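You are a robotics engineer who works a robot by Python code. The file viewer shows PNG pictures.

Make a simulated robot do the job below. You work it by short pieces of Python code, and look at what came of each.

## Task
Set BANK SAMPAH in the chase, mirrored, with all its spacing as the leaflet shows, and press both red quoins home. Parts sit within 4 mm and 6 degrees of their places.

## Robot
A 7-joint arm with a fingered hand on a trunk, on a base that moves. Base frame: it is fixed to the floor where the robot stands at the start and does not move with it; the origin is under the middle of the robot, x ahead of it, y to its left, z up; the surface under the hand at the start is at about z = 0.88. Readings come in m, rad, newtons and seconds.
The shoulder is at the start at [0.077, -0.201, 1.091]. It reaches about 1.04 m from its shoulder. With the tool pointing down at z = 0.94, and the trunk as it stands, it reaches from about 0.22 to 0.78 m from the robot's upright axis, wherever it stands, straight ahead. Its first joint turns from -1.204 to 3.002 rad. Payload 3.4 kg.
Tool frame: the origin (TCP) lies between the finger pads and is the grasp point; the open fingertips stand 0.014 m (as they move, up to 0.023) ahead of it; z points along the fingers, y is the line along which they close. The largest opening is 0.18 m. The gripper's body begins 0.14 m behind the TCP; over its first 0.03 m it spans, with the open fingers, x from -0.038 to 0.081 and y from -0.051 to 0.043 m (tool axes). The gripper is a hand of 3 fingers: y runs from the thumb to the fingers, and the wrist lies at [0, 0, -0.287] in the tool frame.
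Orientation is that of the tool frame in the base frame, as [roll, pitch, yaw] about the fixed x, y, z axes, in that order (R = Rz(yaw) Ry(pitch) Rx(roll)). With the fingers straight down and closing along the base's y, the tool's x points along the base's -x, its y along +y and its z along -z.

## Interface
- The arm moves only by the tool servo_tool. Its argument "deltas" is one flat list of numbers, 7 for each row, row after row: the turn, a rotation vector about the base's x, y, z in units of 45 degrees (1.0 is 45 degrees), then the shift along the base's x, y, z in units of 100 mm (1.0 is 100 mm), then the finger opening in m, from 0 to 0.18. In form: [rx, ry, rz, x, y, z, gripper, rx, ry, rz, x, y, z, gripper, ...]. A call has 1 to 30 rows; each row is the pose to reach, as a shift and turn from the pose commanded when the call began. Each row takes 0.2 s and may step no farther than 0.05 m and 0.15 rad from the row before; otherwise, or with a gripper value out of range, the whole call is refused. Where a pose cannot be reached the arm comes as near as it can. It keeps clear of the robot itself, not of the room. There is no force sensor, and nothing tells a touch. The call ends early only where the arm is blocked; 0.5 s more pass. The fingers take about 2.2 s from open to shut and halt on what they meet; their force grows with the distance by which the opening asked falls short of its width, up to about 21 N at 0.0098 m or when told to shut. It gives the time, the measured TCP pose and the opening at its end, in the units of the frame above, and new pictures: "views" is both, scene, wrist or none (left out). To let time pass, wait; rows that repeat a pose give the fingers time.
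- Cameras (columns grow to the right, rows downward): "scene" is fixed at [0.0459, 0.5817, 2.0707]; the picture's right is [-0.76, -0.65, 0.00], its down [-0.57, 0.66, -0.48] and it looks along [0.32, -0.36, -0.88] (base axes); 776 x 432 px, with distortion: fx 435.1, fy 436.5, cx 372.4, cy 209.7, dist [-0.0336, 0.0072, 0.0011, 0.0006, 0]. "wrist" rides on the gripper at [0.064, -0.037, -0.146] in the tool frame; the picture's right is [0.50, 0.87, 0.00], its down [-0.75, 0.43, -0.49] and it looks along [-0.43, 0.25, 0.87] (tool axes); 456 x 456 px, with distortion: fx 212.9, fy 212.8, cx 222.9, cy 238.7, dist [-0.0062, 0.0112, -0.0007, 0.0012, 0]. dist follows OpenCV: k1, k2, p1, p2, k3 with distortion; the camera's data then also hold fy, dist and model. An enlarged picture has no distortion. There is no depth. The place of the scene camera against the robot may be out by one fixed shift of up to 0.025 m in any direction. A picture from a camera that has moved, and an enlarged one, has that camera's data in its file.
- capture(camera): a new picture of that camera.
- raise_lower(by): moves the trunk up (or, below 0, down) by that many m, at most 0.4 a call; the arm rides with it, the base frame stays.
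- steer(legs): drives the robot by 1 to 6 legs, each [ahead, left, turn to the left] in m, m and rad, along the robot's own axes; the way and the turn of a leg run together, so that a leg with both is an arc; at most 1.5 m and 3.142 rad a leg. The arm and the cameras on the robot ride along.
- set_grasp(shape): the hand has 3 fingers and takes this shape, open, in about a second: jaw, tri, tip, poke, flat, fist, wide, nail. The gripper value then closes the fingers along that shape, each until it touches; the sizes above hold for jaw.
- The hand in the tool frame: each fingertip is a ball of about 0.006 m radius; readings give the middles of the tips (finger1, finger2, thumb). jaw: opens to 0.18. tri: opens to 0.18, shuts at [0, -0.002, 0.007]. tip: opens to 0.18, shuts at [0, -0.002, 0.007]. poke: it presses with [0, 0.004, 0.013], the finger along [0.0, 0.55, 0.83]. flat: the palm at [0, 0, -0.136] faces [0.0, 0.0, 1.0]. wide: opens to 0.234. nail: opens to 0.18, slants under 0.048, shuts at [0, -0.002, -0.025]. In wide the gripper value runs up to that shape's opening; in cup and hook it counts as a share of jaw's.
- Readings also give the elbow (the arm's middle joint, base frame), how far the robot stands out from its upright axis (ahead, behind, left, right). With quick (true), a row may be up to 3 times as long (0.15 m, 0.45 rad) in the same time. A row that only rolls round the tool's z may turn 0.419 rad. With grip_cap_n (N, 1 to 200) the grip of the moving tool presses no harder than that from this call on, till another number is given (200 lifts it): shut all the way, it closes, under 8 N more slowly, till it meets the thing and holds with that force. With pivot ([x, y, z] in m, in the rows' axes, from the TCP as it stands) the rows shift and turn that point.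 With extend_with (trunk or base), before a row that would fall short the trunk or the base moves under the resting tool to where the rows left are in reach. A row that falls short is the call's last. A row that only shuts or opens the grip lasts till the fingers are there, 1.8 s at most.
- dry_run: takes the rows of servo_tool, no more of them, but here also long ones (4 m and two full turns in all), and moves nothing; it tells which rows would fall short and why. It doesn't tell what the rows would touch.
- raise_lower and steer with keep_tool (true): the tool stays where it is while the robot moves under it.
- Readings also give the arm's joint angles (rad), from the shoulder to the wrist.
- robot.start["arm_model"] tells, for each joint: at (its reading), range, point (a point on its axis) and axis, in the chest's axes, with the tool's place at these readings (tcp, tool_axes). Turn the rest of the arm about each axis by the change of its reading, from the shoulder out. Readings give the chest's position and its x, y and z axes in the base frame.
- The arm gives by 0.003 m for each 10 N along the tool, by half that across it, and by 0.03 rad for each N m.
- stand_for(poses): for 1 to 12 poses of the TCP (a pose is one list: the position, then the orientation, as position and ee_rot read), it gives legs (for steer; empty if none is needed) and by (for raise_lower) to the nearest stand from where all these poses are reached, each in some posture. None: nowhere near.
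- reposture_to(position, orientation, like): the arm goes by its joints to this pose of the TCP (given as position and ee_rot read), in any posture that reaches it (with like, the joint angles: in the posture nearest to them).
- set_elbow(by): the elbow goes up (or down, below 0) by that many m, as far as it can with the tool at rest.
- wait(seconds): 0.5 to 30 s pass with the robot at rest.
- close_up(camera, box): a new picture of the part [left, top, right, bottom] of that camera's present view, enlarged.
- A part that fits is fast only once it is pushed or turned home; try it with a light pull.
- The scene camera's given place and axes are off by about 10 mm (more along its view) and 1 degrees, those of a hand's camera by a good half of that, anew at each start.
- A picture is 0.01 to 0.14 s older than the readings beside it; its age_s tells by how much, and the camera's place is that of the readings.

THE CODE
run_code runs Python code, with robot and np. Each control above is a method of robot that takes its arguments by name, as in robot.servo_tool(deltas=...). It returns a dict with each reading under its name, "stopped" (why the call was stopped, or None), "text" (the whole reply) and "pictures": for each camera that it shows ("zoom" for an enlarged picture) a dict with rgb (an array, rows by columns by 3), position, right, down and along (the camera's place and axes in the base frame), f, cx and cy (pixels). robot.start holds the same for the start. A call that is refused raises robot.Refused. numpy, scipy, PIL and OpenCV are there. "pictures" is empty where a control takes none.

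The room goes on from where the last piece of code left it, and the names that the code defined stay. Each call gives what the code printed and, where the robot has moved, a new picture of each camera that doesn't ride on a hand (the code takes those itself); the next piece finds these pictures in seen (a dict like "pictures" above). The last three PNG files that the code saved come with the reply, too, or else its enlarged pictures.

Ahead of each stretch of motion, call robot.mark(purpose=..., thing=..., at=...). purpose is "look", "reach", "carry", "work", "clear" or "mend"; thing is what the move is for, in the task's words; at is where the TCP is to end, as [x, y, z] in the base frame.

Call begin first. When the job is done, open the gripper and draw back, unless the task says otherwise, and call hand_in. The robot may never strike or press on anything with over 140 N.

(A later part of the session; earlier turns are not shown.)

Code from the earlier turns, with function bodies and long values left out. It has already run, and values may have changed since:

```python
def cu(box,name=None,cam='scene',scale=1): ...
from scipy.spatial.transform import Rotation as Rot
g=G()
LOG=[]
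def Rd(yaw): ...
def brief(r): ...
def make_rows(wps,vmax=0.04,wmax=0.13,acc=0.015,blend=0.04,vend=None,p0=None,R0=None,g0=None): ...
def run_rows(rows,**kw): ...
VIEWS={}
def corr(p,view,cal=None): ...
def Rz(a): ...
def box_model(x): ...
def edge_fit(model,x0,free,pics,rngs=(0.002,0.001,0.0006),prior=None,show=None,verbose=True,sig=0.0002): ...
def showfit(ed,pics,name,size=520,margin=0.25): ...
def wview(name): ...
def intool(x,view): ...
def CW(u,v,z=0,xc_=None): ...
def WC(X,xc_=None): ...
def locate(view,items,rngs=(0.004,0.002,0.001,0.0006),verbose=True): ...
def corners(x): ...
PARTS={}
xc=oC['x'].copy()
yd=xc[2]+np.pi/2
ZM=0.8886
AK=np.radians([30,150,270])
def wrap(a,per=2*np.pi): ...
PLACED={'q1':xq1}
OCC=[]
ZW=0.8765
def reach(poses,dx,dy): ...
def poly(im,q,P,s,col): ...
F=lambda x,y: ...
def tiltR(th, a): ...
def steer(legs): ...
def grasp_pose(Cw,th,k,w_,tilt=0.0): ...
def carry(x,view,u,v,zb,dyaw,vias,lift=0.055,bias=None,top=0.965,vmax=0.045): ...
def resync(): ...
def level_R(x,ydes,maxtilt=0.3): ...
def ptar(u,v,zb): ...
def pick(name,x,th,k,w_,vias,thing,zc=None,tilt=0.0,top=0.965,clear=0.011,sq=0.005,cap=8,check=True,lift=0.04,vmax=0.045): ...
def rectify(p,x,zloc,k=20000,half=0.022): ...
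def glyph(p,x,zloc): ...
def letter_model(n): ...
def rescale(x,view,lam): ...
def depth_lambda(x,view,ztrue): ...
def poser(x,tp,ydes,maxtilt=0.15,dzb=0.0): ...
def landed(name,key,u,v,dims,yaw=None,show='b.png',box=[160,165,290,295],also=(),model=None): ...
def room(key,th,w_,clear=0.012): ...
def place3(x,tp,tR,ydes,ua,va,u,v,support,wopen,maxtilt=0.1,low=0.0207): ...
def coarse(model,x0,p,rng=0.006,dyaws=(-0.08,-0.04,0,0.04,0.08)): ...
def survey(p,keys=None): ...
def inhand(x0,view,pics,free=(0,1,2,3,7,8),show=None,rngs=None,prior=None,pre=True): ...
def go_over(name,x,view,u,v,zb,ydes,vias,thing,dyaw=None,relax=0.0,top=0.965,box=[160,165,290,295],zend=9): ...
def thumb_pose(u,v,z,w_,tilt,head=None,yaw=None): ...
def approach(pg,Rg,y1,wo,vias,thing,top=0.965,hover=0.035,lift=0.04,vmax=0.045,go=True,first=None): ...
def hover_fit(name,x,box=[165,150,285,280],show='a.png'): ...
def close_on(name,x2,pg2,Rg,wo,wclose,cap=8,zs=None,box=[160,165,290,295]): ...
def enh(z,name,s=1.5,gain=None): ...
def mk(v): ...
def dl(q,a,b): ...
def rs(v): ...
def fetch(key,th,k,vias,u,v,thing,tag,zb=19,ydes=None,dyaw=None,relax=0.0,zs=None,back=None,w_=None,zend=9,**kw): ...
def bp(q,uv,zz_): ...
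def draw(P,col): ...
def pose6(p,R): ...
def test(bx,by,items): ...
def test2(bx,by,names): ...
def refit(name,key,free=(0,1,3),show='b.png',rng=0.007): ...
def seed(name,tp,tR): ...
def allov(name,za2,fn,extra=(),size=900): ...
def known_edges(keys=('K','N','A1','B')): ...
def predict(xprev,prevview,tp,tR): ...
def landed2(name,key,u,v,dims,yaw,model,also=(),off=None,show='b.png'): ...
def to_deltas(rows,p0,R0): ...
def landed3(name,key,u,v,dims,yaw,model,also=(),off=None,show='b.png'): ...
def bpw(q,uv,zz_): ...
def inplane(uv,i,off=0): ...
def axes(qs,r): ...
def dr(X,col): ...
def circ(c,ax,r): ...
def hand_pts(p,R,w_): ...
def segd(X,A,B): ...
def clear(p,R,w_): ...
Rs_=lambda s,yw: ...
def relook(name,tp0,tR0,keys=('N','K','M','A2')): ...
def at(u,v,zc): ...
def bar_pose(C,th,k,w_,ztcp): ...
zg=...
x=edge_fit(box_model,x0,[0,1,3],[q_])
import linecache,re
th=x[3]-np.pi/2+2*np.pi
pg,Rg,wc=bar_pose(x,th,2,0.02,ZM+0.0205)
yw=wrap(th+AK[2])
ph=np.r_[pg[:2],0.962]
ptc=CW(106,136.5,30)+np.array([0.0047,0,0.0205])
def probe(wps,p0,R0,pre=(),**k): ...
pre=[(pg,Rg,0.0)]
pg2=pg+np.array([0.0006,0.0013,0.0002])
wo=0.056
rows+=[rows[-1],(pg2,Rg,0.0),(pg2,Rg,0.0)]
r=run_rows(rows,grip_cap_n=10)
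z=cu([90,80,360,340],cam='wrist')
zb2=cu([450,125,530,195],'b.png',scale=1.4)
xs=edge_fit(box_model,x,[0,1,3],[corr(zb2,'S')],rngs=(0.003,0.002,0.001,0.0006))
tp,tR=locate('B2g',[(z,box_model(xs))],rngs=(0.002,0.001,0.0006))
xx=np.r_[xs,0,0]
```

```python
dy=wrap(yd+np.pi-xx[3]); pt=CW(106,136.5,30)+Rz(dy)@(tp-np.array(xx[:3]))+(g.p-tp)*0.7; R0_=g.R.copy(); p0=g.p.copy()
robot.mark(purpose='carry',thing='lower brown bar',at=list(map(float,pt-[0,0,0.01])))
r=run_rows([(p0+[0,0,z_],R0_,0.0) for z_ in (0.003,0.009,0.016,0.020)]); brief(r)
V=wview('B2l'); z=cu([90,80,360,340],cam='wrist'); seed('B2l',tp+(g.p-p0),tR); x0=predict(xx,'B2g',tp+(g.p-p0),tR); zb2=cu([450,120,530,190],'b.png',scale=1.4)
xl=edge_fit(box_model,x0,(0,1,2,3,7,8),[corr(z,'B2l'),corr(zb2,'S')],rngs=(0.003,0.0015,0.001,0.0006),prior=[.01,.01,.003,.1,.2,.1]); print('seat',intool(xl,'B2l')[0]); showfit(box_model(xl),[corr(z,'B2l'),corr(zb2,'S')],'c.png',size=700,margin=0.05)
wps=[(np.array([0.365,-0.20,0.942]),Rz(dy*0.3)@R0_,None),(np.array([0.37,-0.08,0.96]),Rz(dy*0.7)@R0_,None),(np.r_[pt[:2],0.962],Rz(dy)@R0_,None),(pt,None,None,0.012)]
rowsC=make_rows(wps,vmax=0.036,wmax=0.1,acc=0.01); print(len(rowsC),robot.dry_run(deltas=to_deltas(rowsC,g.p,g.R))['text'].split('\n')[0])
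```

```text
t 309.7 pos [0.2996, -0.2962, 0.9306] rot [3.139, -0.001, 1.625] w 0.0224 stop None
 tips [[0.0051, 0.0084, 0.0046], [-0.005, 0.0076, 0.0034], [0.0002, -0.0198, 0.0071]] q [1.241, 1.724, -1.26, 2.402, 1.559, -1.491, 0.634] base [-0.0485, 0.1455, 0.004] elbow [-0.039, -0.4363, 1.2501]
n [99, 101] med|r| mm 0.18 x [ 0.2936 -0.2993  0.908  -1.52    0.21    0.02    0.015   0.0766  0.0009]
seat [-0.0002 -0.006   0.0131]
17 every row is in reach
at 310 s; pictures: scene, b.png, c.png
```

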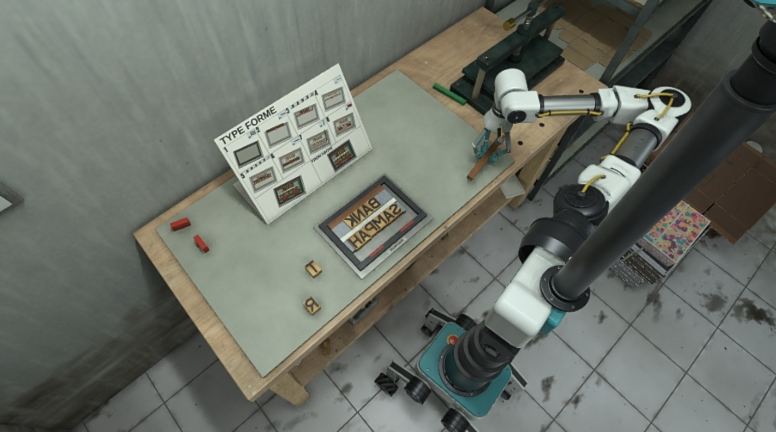

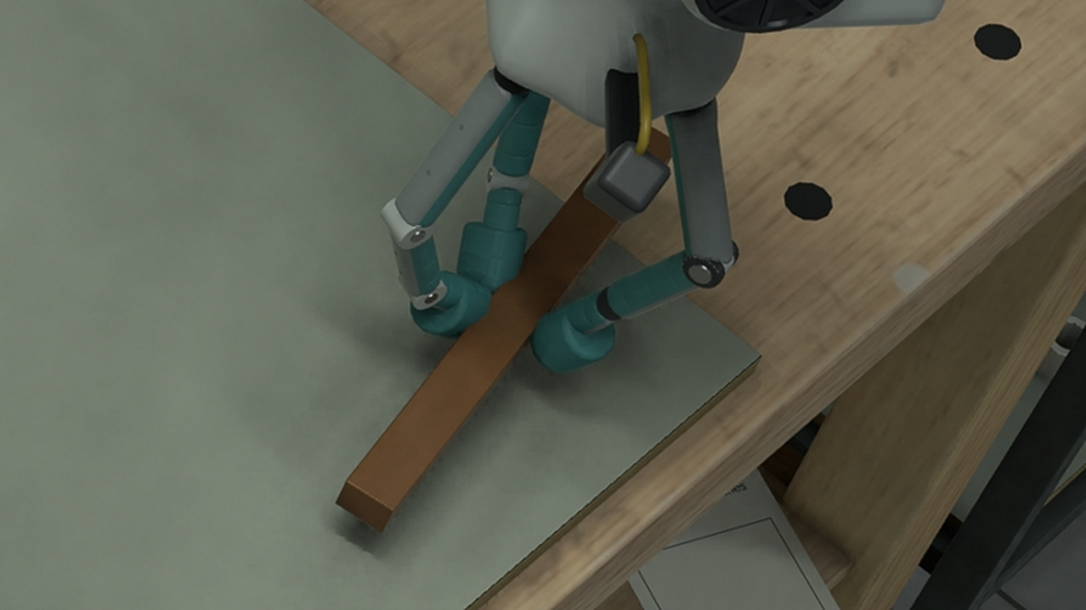

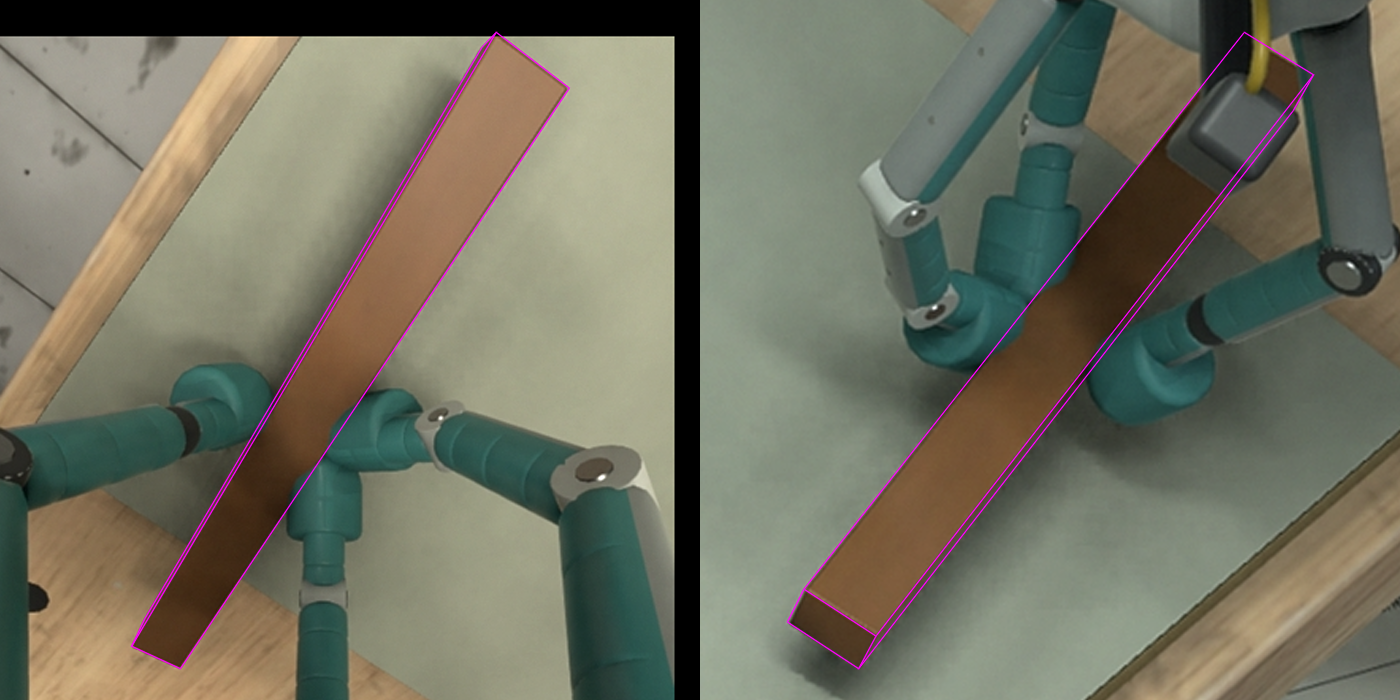

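```python
r=run_rows(rowsC+[rowsC[-1]]); brief(r); g.yaw=yw+dy
tp,tR=relook('B2h',g.p+g.off,g.R,keys=('N','K','A1','B','M','A2')); x0=predict(xl,'B2l',tp,tR); print(WC(x0[:3]))
z=cu([90,80,360,340],cam='wrist'); zs=cu([325,185,415,262],'b.png',scale=1.6)
xh=edge_fit(box_model,x0,(0,1,2,3,7,8),[corr(z,'B2h'),corr(zs,'S')],rngs=(0.003,0.0015,0.001,0.0006),prior=[.01,.01,.002,.1,.2,.1])
print(WC(xh[:3]),wrap(xh[3]-yd,np.pi/2),intool(xh,'B2h')[0]); print(np.round([WC(X) for X in corners(xh)[:4]],1)); showfit(box_model(xh),[corr(z,'B2h'),corr(zs,'S')],'c.png',size=800,margin=0.05)
```

```text
t 313.8 pos [0.3712, 0.1261, 0.9472] rot [3.142, -0.002, 1.445] w 0.0224 stop None
 tips [[0.0051, 0.0084, 0.0046], [-0.005, 0.0076, 0.0034], [0.0002, -0.0198, 0.0071]] q [1.44, 0.559, -1.368, 2.3, 1.527, -1.752, 1.847] base [-0.0485, 0.1455, 0.004] elbow [0.3232, -0.2334, 1.1733]
B2h n 838 med 0.27 [ 0.002  -0.0002  0.002   0.0034  0.0004 -0.0032] tcp [0.3727 0.1254 0.9466] -cmd [ 0.0001 -0.0008 -0.0003] [0.0033 0.0003 0.0051]
[105.3838 136.029   29.6563]
n [98, 121] med|r| mm 0.20 x [ 0.3664  0.1256  0.9259 -1.6945  0.21    0.02    0.015   0.0687  0.0079]
[105.7309 136.2863  29.57  ] 0.010925105050487716 [-0.0006 -0.0063  0.0132]
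[[  0.8 146.9  29.7]
 [  0.6 126.9  31.1]
 [210.8 144.6  28.1]
 [210.6 124.6  29.4]]
at 314 s; pictures: scene, b.png, c.png
```

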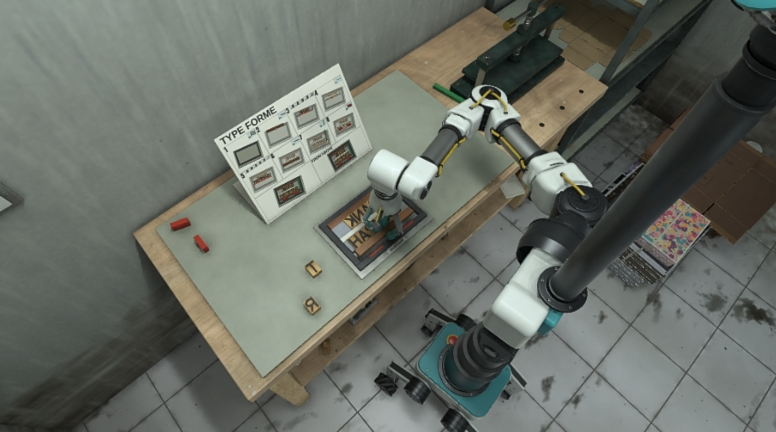

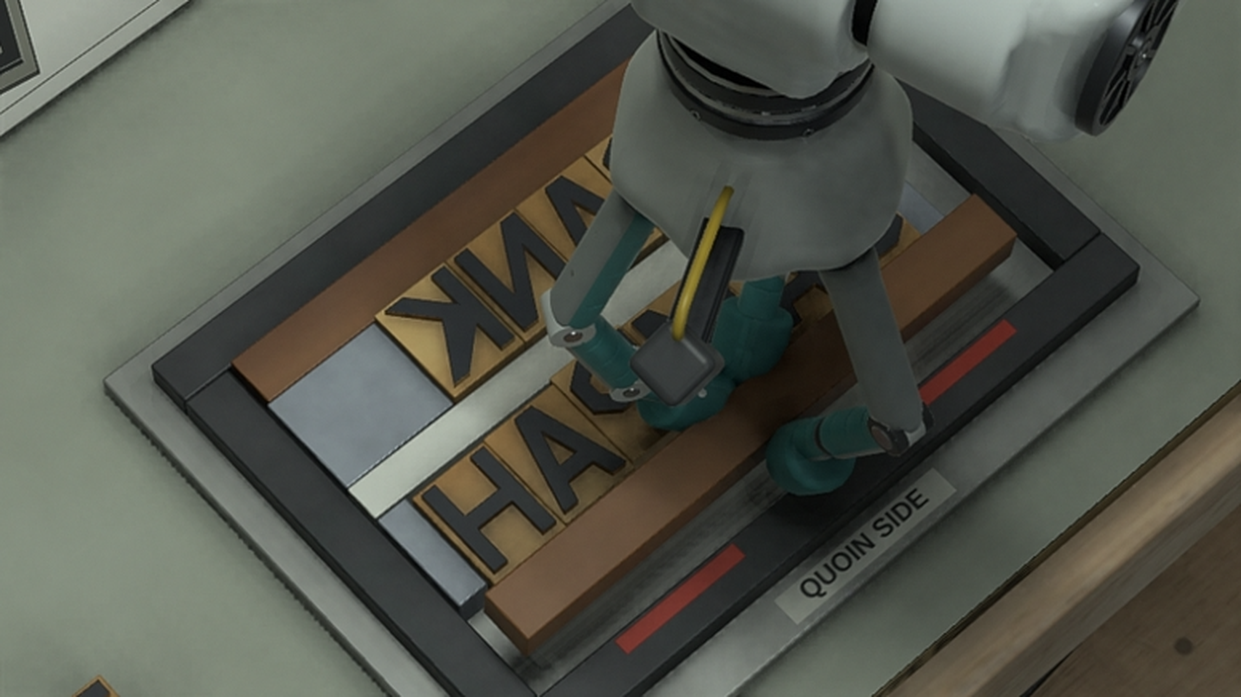

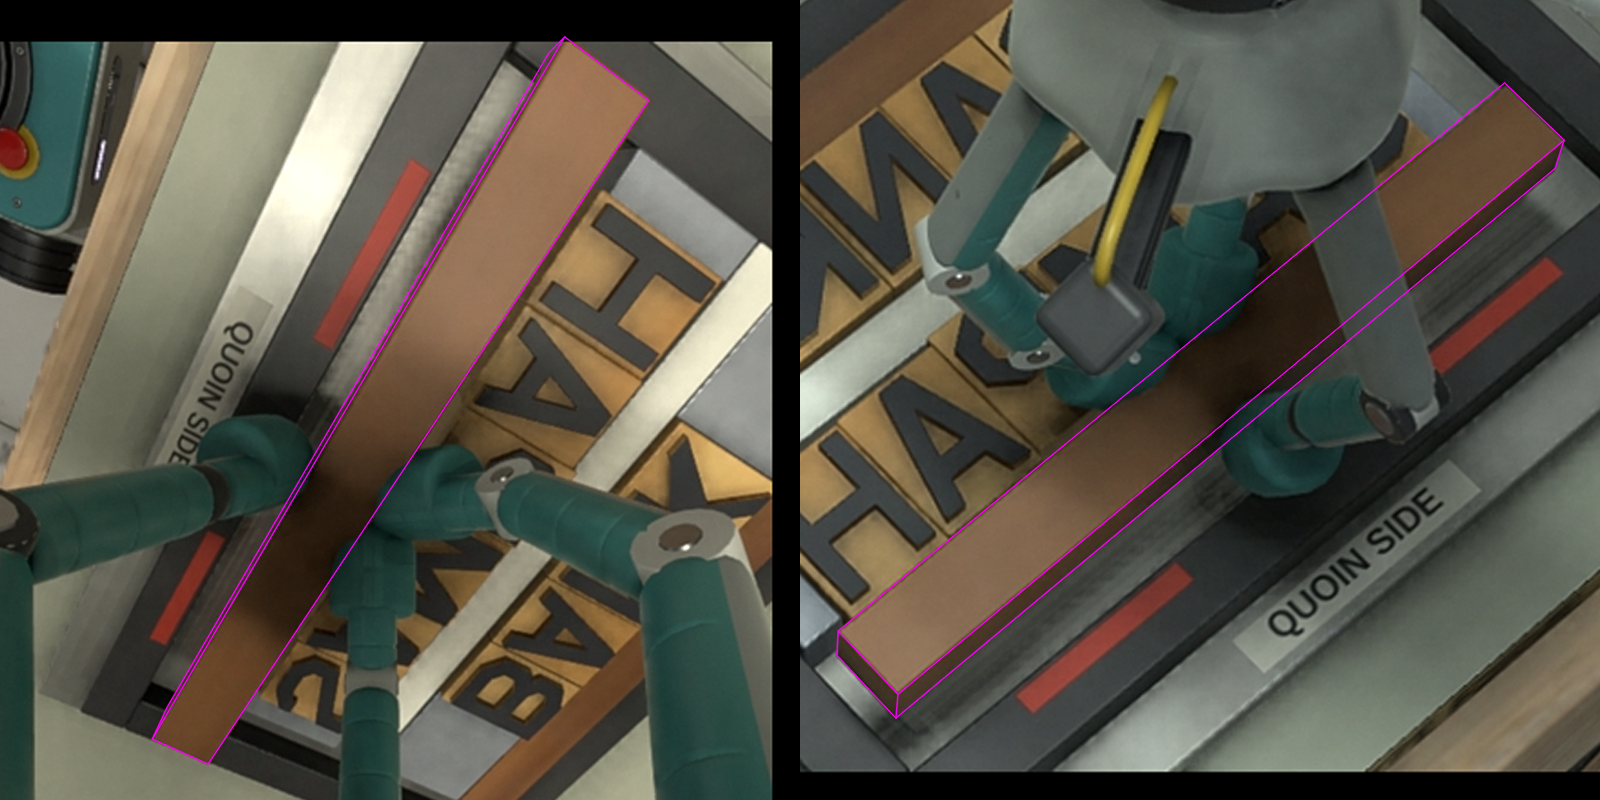

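```python
xm=xh.copy(); xm[7]*=0.4
f=poser(xm,tp,yd+np.pi,0.1)
rows=[f(106.6,137.5,26),f(106.7,138.3,20),f(106.7,138.5,15.5),f(106.7,138.5,14.5),f(106.7,138.5,14.5),f(106.7,138.5,14.5,0.037),f(106.7,138.5,14.5,0.037)]
r=run_rows(rows); brief(r)
PLACED['bar2']=np.r_[CW(106.7,138,0),yd,0.21,0.02,0.015]
tp,tR=relook('B2p',g.p+(tp-VIEWS['B2h']['cmd'][0]),g.R,keys=('N','K','A1','B','H','S'))
z=cu([90,80,360,340],cam='wrist'); zs=cu([325,185,415,262],'b.png',scale=1.6); OCC[:]=[b for kk,b in PLACED.items() if kk!='bar2']
x0=coarse(box_model,PLACED['bar2'],corr(zs,'S'),rng=0.0064,dyaws=np.arange(-0.04,0.041,0.01))
xb=edge_fit(box_model,x0,(0,1,3),[corr(z,'B2p'),corr(zs,'S')],rngs=(0.002,0.001,0.0006)); OCC[:]=[]
print(WC(xb[:3]),wrap(xb[3]-yd,np.pi/2)); print(np.round([WC(X) for X in corners(xb)[:4]],1)); showfit(box_model(xb),[corr(z,'B2p'),corr(zs,'S')],'c.png',size=800,margin=0.05)
```

```text
t 316.3 pos [0.3701, 0.1249, 0.9339] rot [-3.11, 0.007, 1.437] w 0.038 stop None
 tips [[0.0225, 0.0117, 0.0065], [-0.023, 0.0123, 0.007], [0.0001, -0.0255, 0.0068]] q [1.415, 0.56, -1.382, 2.279, 1.522, -1.744, 1.836] base [-0.0485, 0.1455, 0.004] elbow [0.3199, -0.232, 1.1649]
B2p n 946 med 0.24 [ 0.0019 -0.0003  0.0015 -0.0009 -0.0006  0.0002] tcp [0.3705 0.1246 0.9319] -cmd [-0.0002 -0.0009  0.0002] [0.001  0.0026 0.0067]
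n [115, 120] med|r| mm 0.25 x [0.3646 0.1244 0.8964 1.4344 0.21   0.02   0.015 ]
[107.158  137.9554   0.    ] -0.0017551405570412904
[[212.2 128.1   0. ]
 [212.1 148.1   0. ]
 [  2.2 127.8   0. ]
 [  2.1 147.8   0. ]]
at 316 s; pictures: scene, b.png, c.png
```

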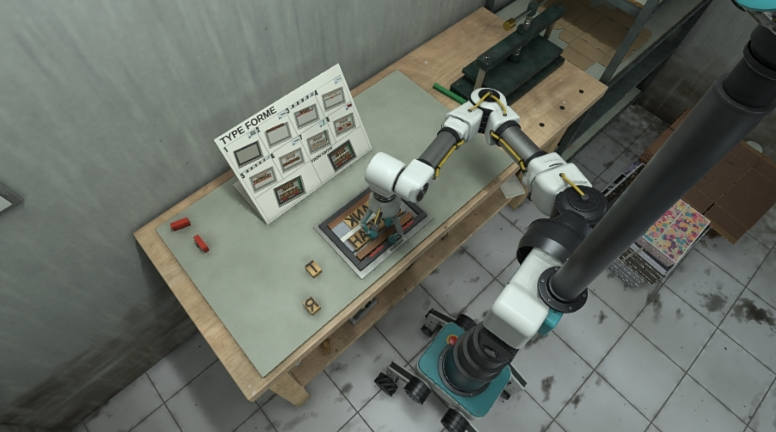

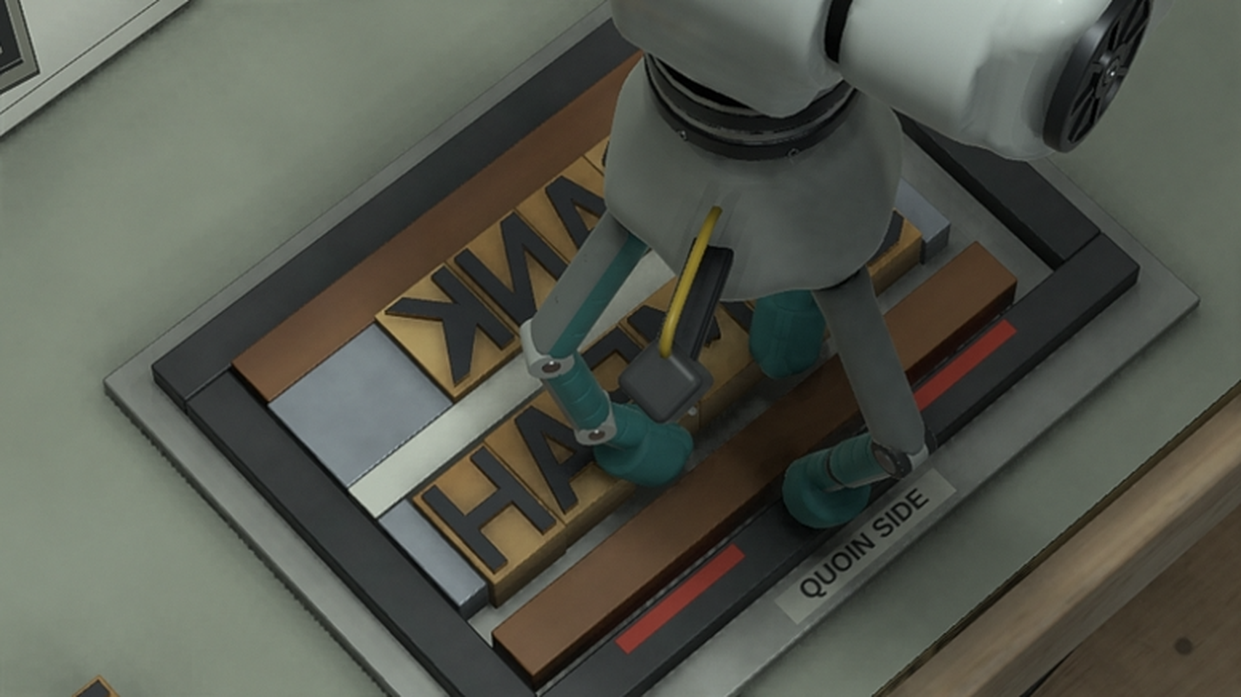

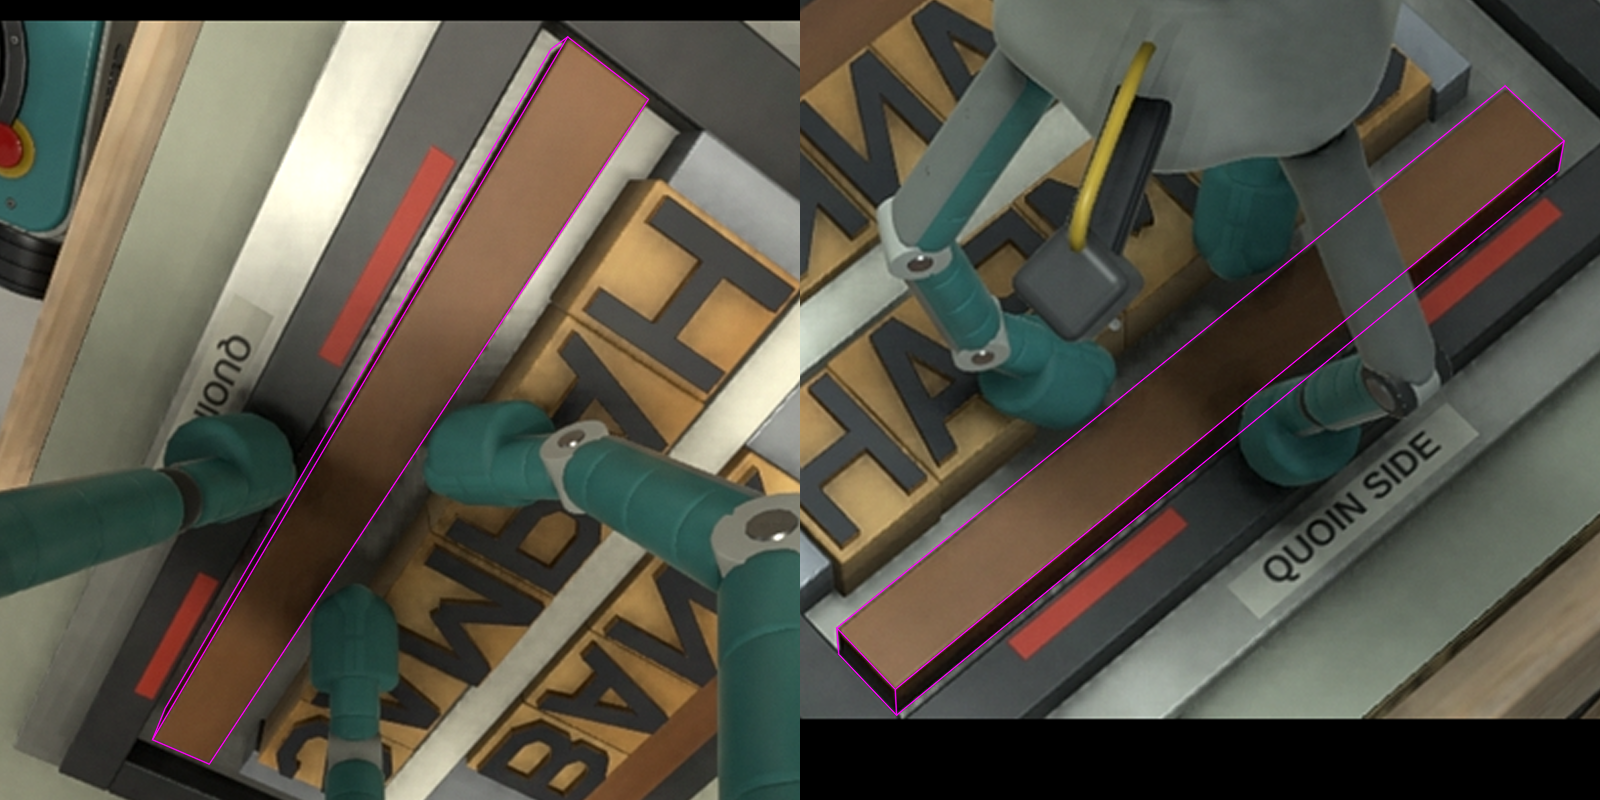

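```python
PLACED['bar2']=xb[:7].copy(); off=tp-g.p
def ball_pose(u,v,zlow,w_,tilt):
    R=tiltR(xc[2],tilt)@Rd(xc[2]+np.pi/2); c=np.array([0,-(w_/2+0.006),0.0138]); return (CW(u,v,zlow+6)-R@c-off,R,w_)
wp,tl=0.09,0.22
wps=[ball_pose(107.2,158,22,0.04,0.10)+(0.012,),ball_pose(107.2,159,21,wp,tl)+(0.012,),ball_pose(107.2,157.5,11.8,wp,tl)+(0.006,)]
rows=make_rows(wps,blend=0.004,wmax=0.06)
rows+=[ball_pose(u_,v_,z_,wp,tl) for u_,v_,z_ in [(107.2,155,11.8),(106.9,151,11.7),(106.5,147,11.4),(106.1,143,10.8),(105.9,140,10.4),(105.9,138.3,10.3),(105.9,138.3,10.3)]]
for p_,R_,w_ in rows:
    r_=w_/2+0.006; print(np.round([WC(p_+off+R_@np.array([r_*np.cos(a),r_*np.sin(a),0.0138]))-[0,0,6] for a in AK[[0,2]]],1).tolist(),round(w_,3))
print(robot.dry_run(deltas=to_deltas(rows,g.p,g.R))['text'].split('\n')[0])
```

```text
[[85.0, 119.9, 18.0], [106.4, 157.3, 17.9]] 0.038
[[84.8, 119.5, 22.3], [106.9, 157.7, 20.2]] 0.039
[[83.0, 116.3, 26.7], [107.2, 158.0, 22.1]] 0.044
[[73.5, 101.2, 31.6], [107.2, 158.7, 22.2]] 0.066
[[64.3, 86.5, 36.5], [107.2, 159.2, 20.8]] 0.087
[[63.0, 83.5, 32.5], [107.2, 158.1, 15.8]] 0.09
[[63.0, 82.8, 28.5], [107.2, 157.5, 11.8]] 0.09
[[63.0, 80.3, 28.5], [107.2, 155.0, 11.8]] 0.09
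[[62.7, 76.3, 28.4], [106.9, 151.0, 11.7]] 0.09
[[62.3, 72.3, 28.1], [106.5, 147.0, 11.4]] 0.09
[[61.9, 68.3, 27.5], [106.1, 143.0, 10.8]] 0.09
[[61.7, 65.3, 27.1], [105.9, 140.0, 10.4]] 0.09
[[61.7, 63.6, 27.0], [105.9, 138.3, 10.3]] 0.09
[[61.7, 63.6, 27.0], [105.9, 138.3, 10.3]] 0.09
every row is in reach
at 316 s; pictures: scene
```

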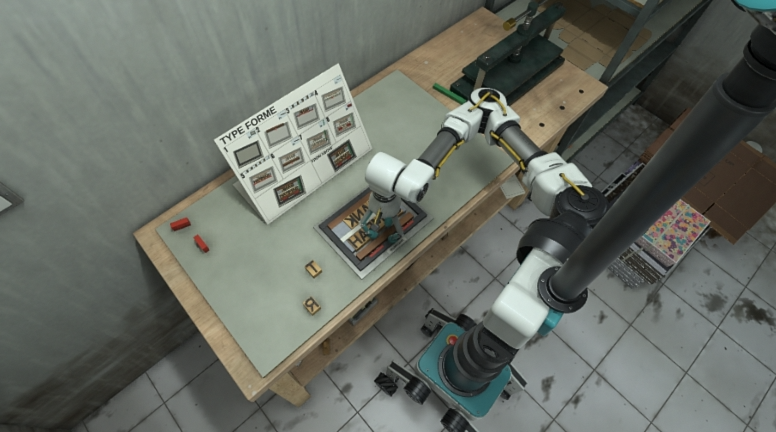

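```python
rows=rows[:5]+[ball_pose(107.2,158.8,18.8,wp,tl)]+rows[5:]
robot.mark(purpose='work',thing='lower brown bar',at=list(map(float,rows[-1][0])))
r=run_rows(rows); brief(r)
PLACED['bar2']=np.r_[CW(106.5,125,0),yd,0.21,0.02,0.015]
for k_ in ('t1','H','A3','P','M','A2','S','t2'): u_=WC(PLACED[k_][:3])[0]; PLACED[k_]=np.r_[CW(u_,94.8,0),PLACED[k_][3:7]]
tp,tR=relook('B2q',g.p+off,g.R,keys=('N','K','A1','B')); print(WC(tp+tR@(np.array(g.last['fingertips'][2])+[0,0,0.0068])))
z=cu([60,40,380,360],cam='wrist'); allov('B2q',z,'a.png',size=1000); zs=cu([325,185,415,262],'b.png',scale=1.6); OCC[:]=[b for kk,b in PLACED.items() if kk!='bar2']
xb=edge_fit(box_model,PLACED['bar2'],(0,1,3),[corr(z,'B2q'),corr(zs,'S')],rngs=(0.002,0.001,0.0006)); OCC[:]=[]
print(WC(xb[:3]),wrap(xb[3]-yd,np.pi/2)); print(np.round([WC(X) for X in corners(xb)[:4]],1)); survey(corr(zs,'S'),keys=['K','H','A3','P','S'])
```

```text
t 320.0 pos [0.4092, 0.1192, 0.9382] rot [2.925, -0.004, 1.432] w 0.09 stop None
 tips [[0.0443, 0.0262, 0.0073], [-0.0438, 0.0257, 0.0071], [-0.0001, -0.0516, 0.007]] q [1.44, 0.565, -1.471, 2.353, 1.258, -1.749, 1.881] base [-0.0485, 0.1455, 0.004] elbow [0.3232, -0.2314, 1.1723]
B2q n 758 med 0.24 [-0.     -0.0021  0.0005  0.     -0.0002  0.0001] tcp [0.4099 0.1196 0.9373] -cmd [-0.001  -0.0007  0.0002] [ 0.0006  0.0032 -0.0023]
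[105.845  139.8408  16.3181]
n [107, 119] med|r| mm 0.24 x [0.3755 0.1238 0.8964 1.4331 0.21   0.02   0.015 ]
[106.2994 127.0798   0.    ] -0.003084442613534355
[[211.3 117.4   0. ]
 [211.3 137.4   0. ]
 [  1.3 116.8   0. ]
 [  1.3 136.8   0. ]]
K [60.2 40.7] -0.002 | H [27.1 94.5] 0.000 | A3 [56.6 96.1] 0.004 | P [87.7 94.7] 0.005 | S [182.4  94.7] 0.025 |
at 320 s; pictures: scene, a.png, b.png
```

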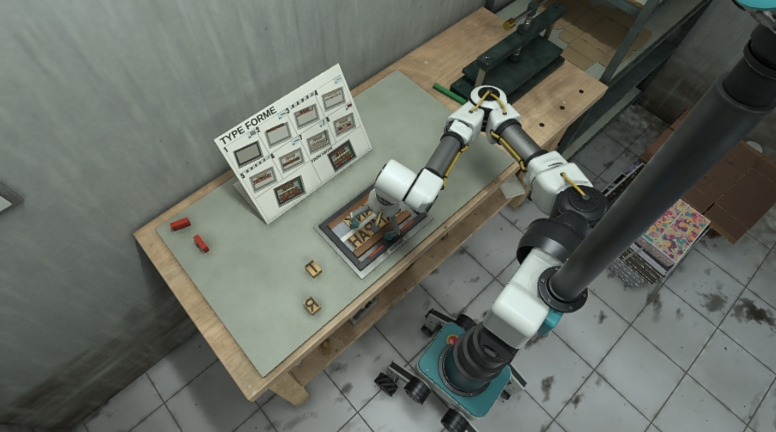

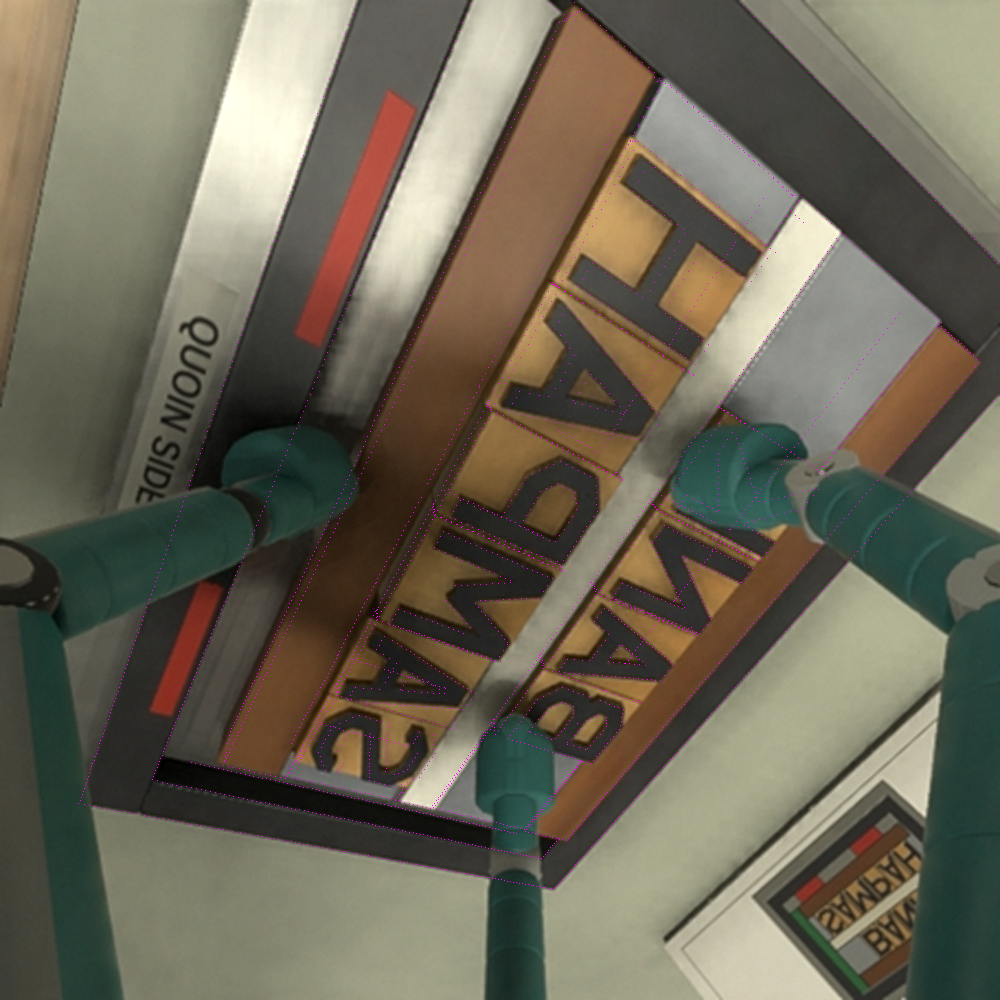

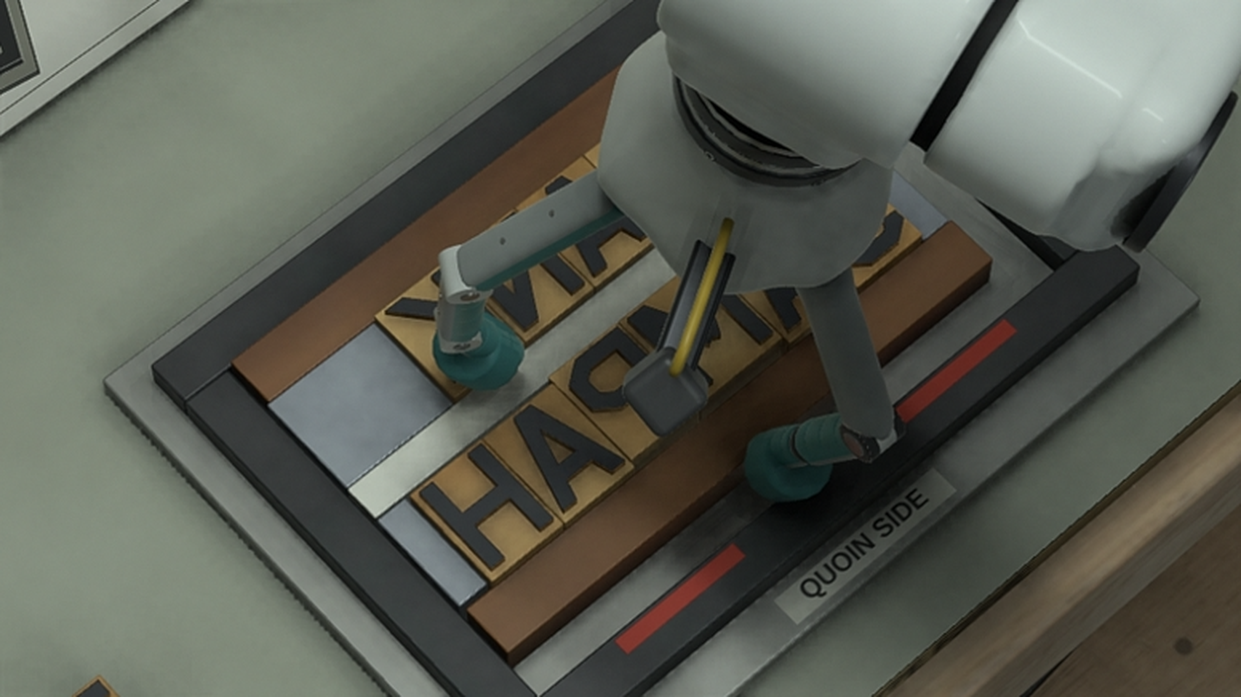

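```python
r=run_rows([ball_pose(105.9,v_,z_,wp,tl) for v_,z_ in [(136.5,9.9),(134.8,9.7),(133.8,9.7),(133.8,9.7)]]); brief(r)
tp,tR=relook('B2r',g.p+off,g.R,keys=('N','K','A1','B')); print(WC(tp+tR@(np.array(g.last['fingertips'][2])+[0,0,0.0068])))
z=cu([60,40,380,360],cam='wrist'); allov('B2r',z,'a.png',size=1000); zs=cu([325,185,415,262],'b.png',scale=1.6); OCC[:]=[b for kk,b in PLACED.items() if kk!='bar2']
xb=edge_fit(box_model,PLACED['bar2'],(0,1,3),[corr(z,'B2r'),corr(zs,'S')],rngs=(0.002,0.001,0.0006)); OCC[:]=[]
print(WC(xb[:3]),wrap(xb[3]-yd,np.pi/2)); print(np.round([WC(X) for X in corners(xb)[:4]],1)); survey(corr(zs,'S'),keys=['K','H','A3','P','S'])
```

```text
t 321.4 pos [0.4142, 0.1188, 0.9373] rot [2.928, -0.001, 1.432] w 0.0912 stop None
 tips [[0.0443, 0.0262, 0.0073], [-0.0438, 0.0257, 0.0071], [0.0003, -0.0536, 0.007]] q [1.44, 0.567, -1.47, 2.337, 1.26, -1.745, 1.864] base [-0.0485, 0.1455, 0.004] elbow [0.3221, -0.2319, 1.1711]
B2r n 741 med 0.22 [ 0.0003 -0.0012 -0.0003 -0.0005  0.0003 -0.0005] tcp [0.4147 0.1186 0.9368] -cmd [-0.0007 -0.0011  0.0004] [ 0.0015  0.0072 -0.0027]
[105.7293 137.0399  15.6773]
n [77, 87] med|r| mm 0.21 x [0.3782 0.1234 0.8964 1.4358 0.21   0.02   0.015 ]
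[106.3992 124.3244   0.    ] -0.0003547758606008422
[[211.4 114.4   0. ]
 [211.4 134.4   0. ]
 [  1.4 114.3   0. ]
 [  1.4 134.3   0. ]]
K [60.2 40.8] 0.005 | H [27.1 94.7] 0.002 | A3 [56.6 94.7] -0.000 | P [87.8 94.7] 0.005 | S [183.2  94.7] 0.003 |
at 321 s; pictures: scene, a.png, b.png
```

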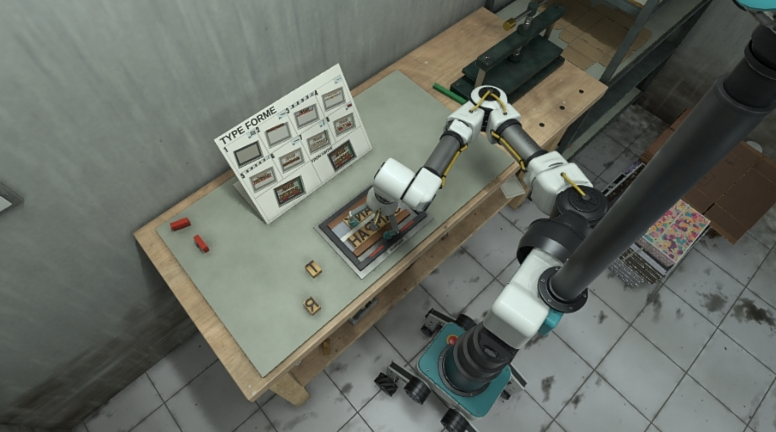

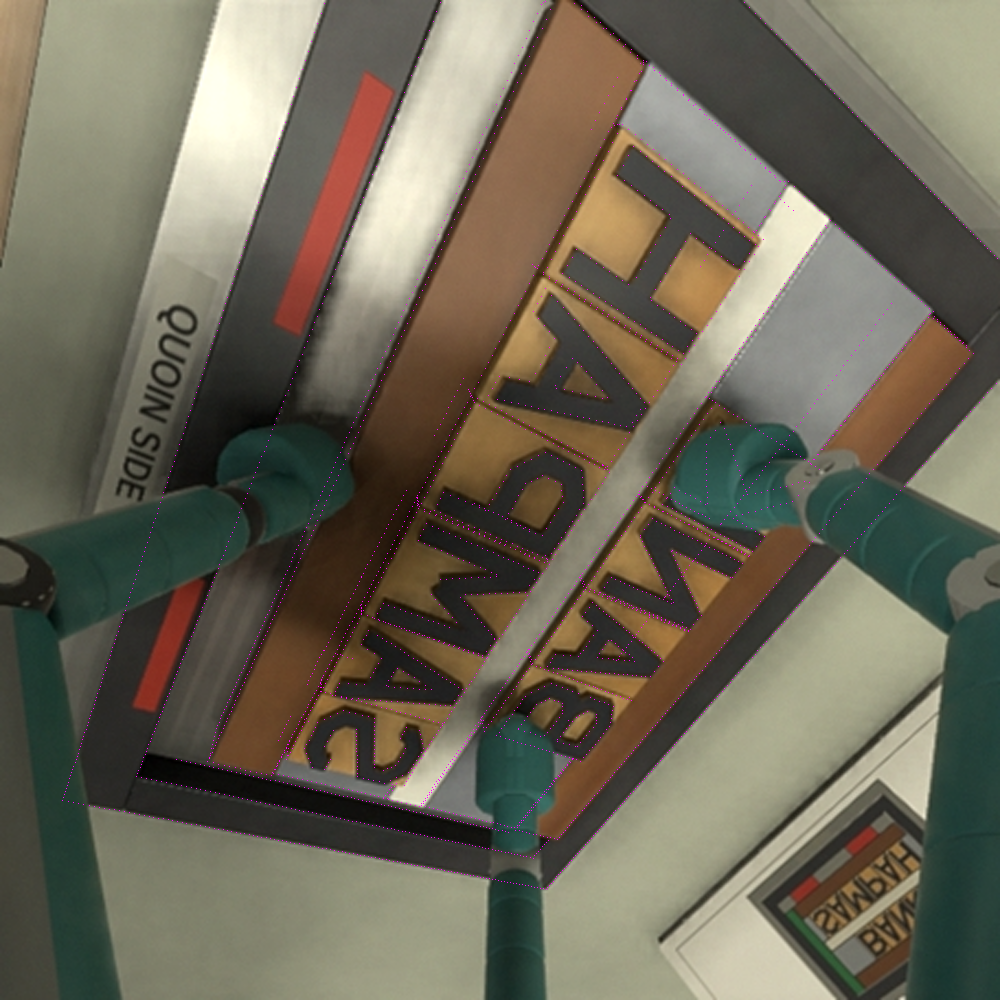

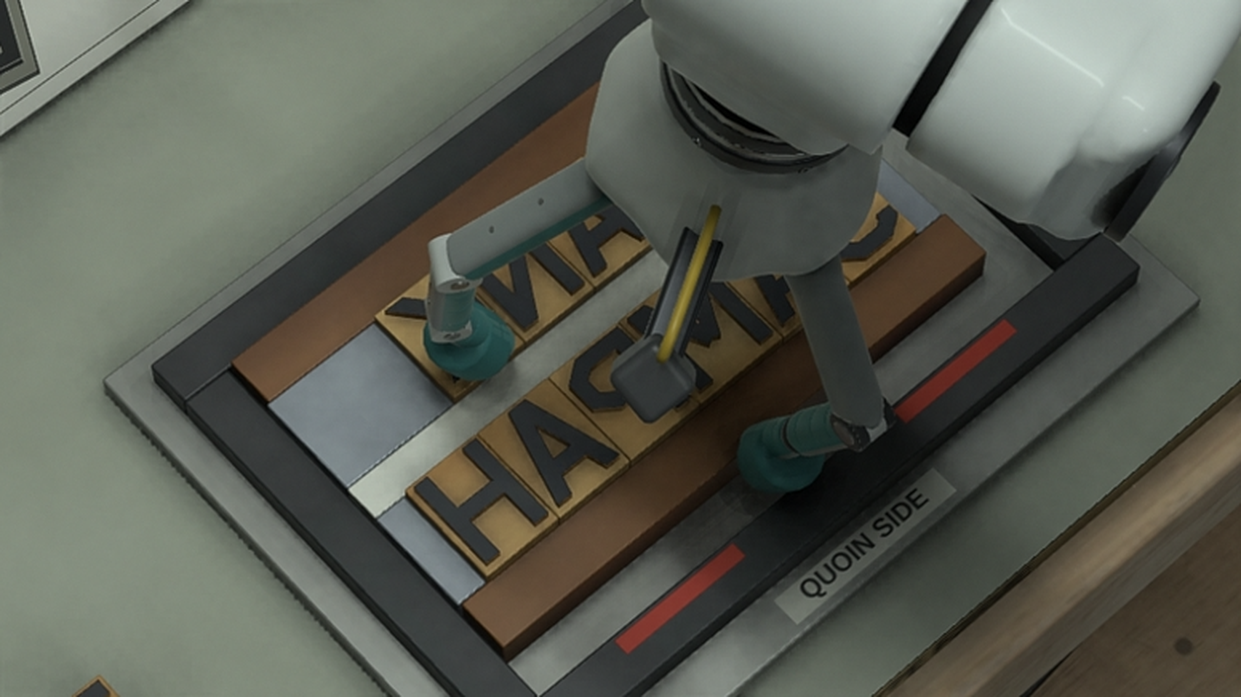

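```python
PLACED['bar2']=xb[:7].copy(); OCC[:]=[]
qg=corr(zg,'S'); x=edge_fit(box_model,PARTS['green'],[0,1,3],[qg]); showfit(box_model(x),[qg],'a.png',size=700,margin=0.3)
print('base corner',bp(qg,np.array([516,350])/1.6,ZW),bp(qg,np.array([925,655])/1.6,ZW),'top',bp(qg,np.array([524,297])/1.6,ZW+0.025),bp(qg,np.array([665,198])/1.6,ZW+0.025))
print('column foot',bp(qg,np.array([762,425])/1.6,ZW+0.025))
for zz_ in (1.06,1.075,1.09): print(zz_,'crossbar',bp(qg,np.array([772,92])/1.6,zz_),bp(qg,np.array([875,165])/1.6,zz_),bp(qg,np.array([790,25])/1.6,zz_),bp(qg,np.array([890,90])/1.6,zz_))
for zz_ in (0.95,0.97,0.99): print(zz_,'platen',bp(qg,np.array([643,140])/1.6,zz_),bp(qg,np.array([1030,417])/1.6,zz_))
```

```text
n [133] med|r| mm 0.06 x [ 0.5543 -0.4699  0.8768 -3.1261  0.1351  0.0161  0.015 ]
base corner [ 0.5685 -0.4949  0.8765] [ 0.3735 -0.4691  0.8765] top [ 0.5701 -0.4954  0.9015] [ 0.5595 -0.5707  0.9015]
column foot [ 0.469  -0.4995  0.9015]
1.06 crossbar [ 0.488  -0.4743  1.06  ] [ 0.4443 -0.4681  1.06  ] [ 0.5009 -0.5042  1.06  ] [ 0.4594 -0.5001  1.06  ]
1.075 crossbar [ 0.4812 -0.4583  1.075 ] [ 0.4382 -0.4522  1.075 ] [ 0.4939 -0.4878  1.075 ] [ 0.4529 -0.4837  1.075 ]
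1.09 crossbar [ 0.4743 -0.4423  1.09  ] [ 0.432  -0.4363  1.09  ] [ 0.4868 -0.4714  1.09  ] [ 0.4465 -0.4673  1.09  ]
0.95 platen [ 0.5598 -0.5409  0.95  ] [ 0.3827 -0.5169  0.95  ]
0.97 platen [ 0.5503 -0.5205  0.97  ] [ 0.3764 -0.497   0.97  ]
0.99 platen [ 0.5408 -0.5002  0.99  ] [ 0.3702 -0.477   0.99  ]
at 321 s; pictures: a.png
```

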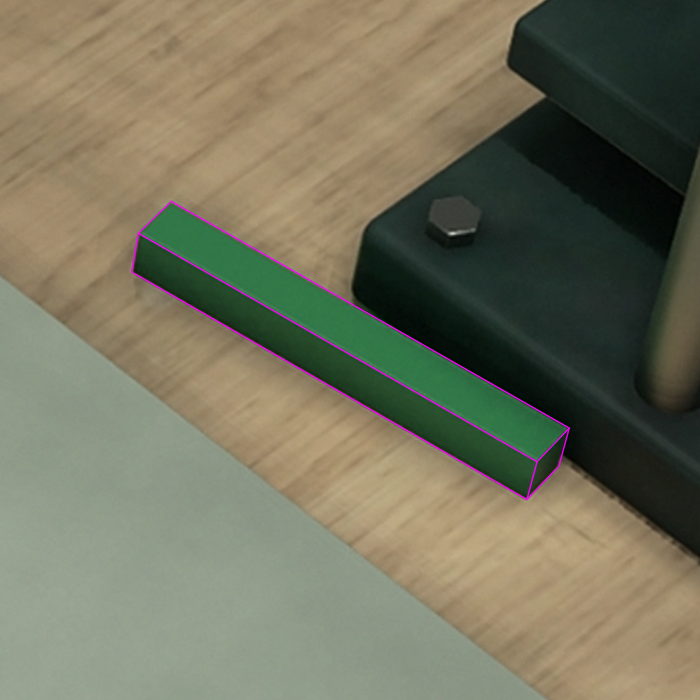

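```python
xg=x.copy(); axg=np.array([np.cos(x[3]+np.pi),np.sin(x[3]+np.pi)]); th=x[3]+np.pi/2+2*np.pi
pg,Rg,wc=bar_pose(x[:2]+axg*0.032,th,2,0.016,0.8768+0.0212); yw=th+AK[2]-2*np.pi; wo=0.046; print(pg,yw,wc)
pb=ball_pose(105.9,141,14,wp,tl); T0=Rot.from_matrix(g.R@Rd(1.436).T).as_rotvec()
Rq=lambda s,y_:Rot.from_rotvec(T0*(1-s)).as_matrix()@Rd(y_)
wps=[(pb[0],None,None,0.008),(pb[0]+[0,-0.005,0.028],Rq(0.4,1.436),0.085,0.02),(np.array([0.52,-0.22,0.968]),Rq(1,2.6),wo),(np.array([0.60,-0.39,0.945]),Rd(yw),wo),(pg+[0.002,0,0.028],Rg,wo,0.025)]
rows=make_rows(wps,vmax=0.045,wmax=0.14); t=robot.dry_run(deltas=to_deltas(rows+[(pg,Rg,wo)],g.p,g.R))['text'].split('\n')[0]; print(len(rows),t)
print(min(min(min(v) for v in clear(*r_).values()) for r_ in rows))
if 'every row' in t:
    robot.mark(purpose='reach',thing='green bar',at=list(map(float,pg)))
    r=run_rows(rows+[rows[-1]]); g.yaw=yw; brief(r)
    V=wview('Gv'); z=cu([120,60,360,320],cam='wrist'); seed('Gv',np.array(r['position'])*0.5+g.p*0.5,g.R); tp,tR=locate('Gv',[(z,box_model(xg))],rngs=(0.004,0.003,0.002,0.001,0.0006)); showfit(box_model(xg),[corr(z,'Gv')],'a.png',size=800,margin=0.15)
    zs=cu([400,10,520,120],'b.png',scale=1.8)
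```

```text
[ 0.5863 -0.4653  0.898 ] 3.1570805820447543 0.02066666666666667
20 every row is in reach
0.113
t 326.7 pos [0.5875, -0.4668, 0.925] rot [-3.141, -0.003, -3.124] w 0.0464 stop None
 tips [[0.0252, 0.0149, 0.0066], [-0.025, 0.0139, 0.0072], [-0.0001, -0.0296, 0.0079]] q [1.503, 0.948, -1.375, 0.92, 1.449, -1.613, -1.625] base [-0.0485, 0.1455, 0.004] elbow [0.2326, -0.3469, 1.209]
Gv n 118 med 0.17 [-0.002  -0.0003 -0.0006  0.      0.0004 -0.0002] tcp [ 0.5871 -0.4686  0.9262] -cmd [-0.0011 -0.0034  0.0002] [0.0002 0.0028 0.0008]
at 327 s; pictures: scene, a.png, b.png
```

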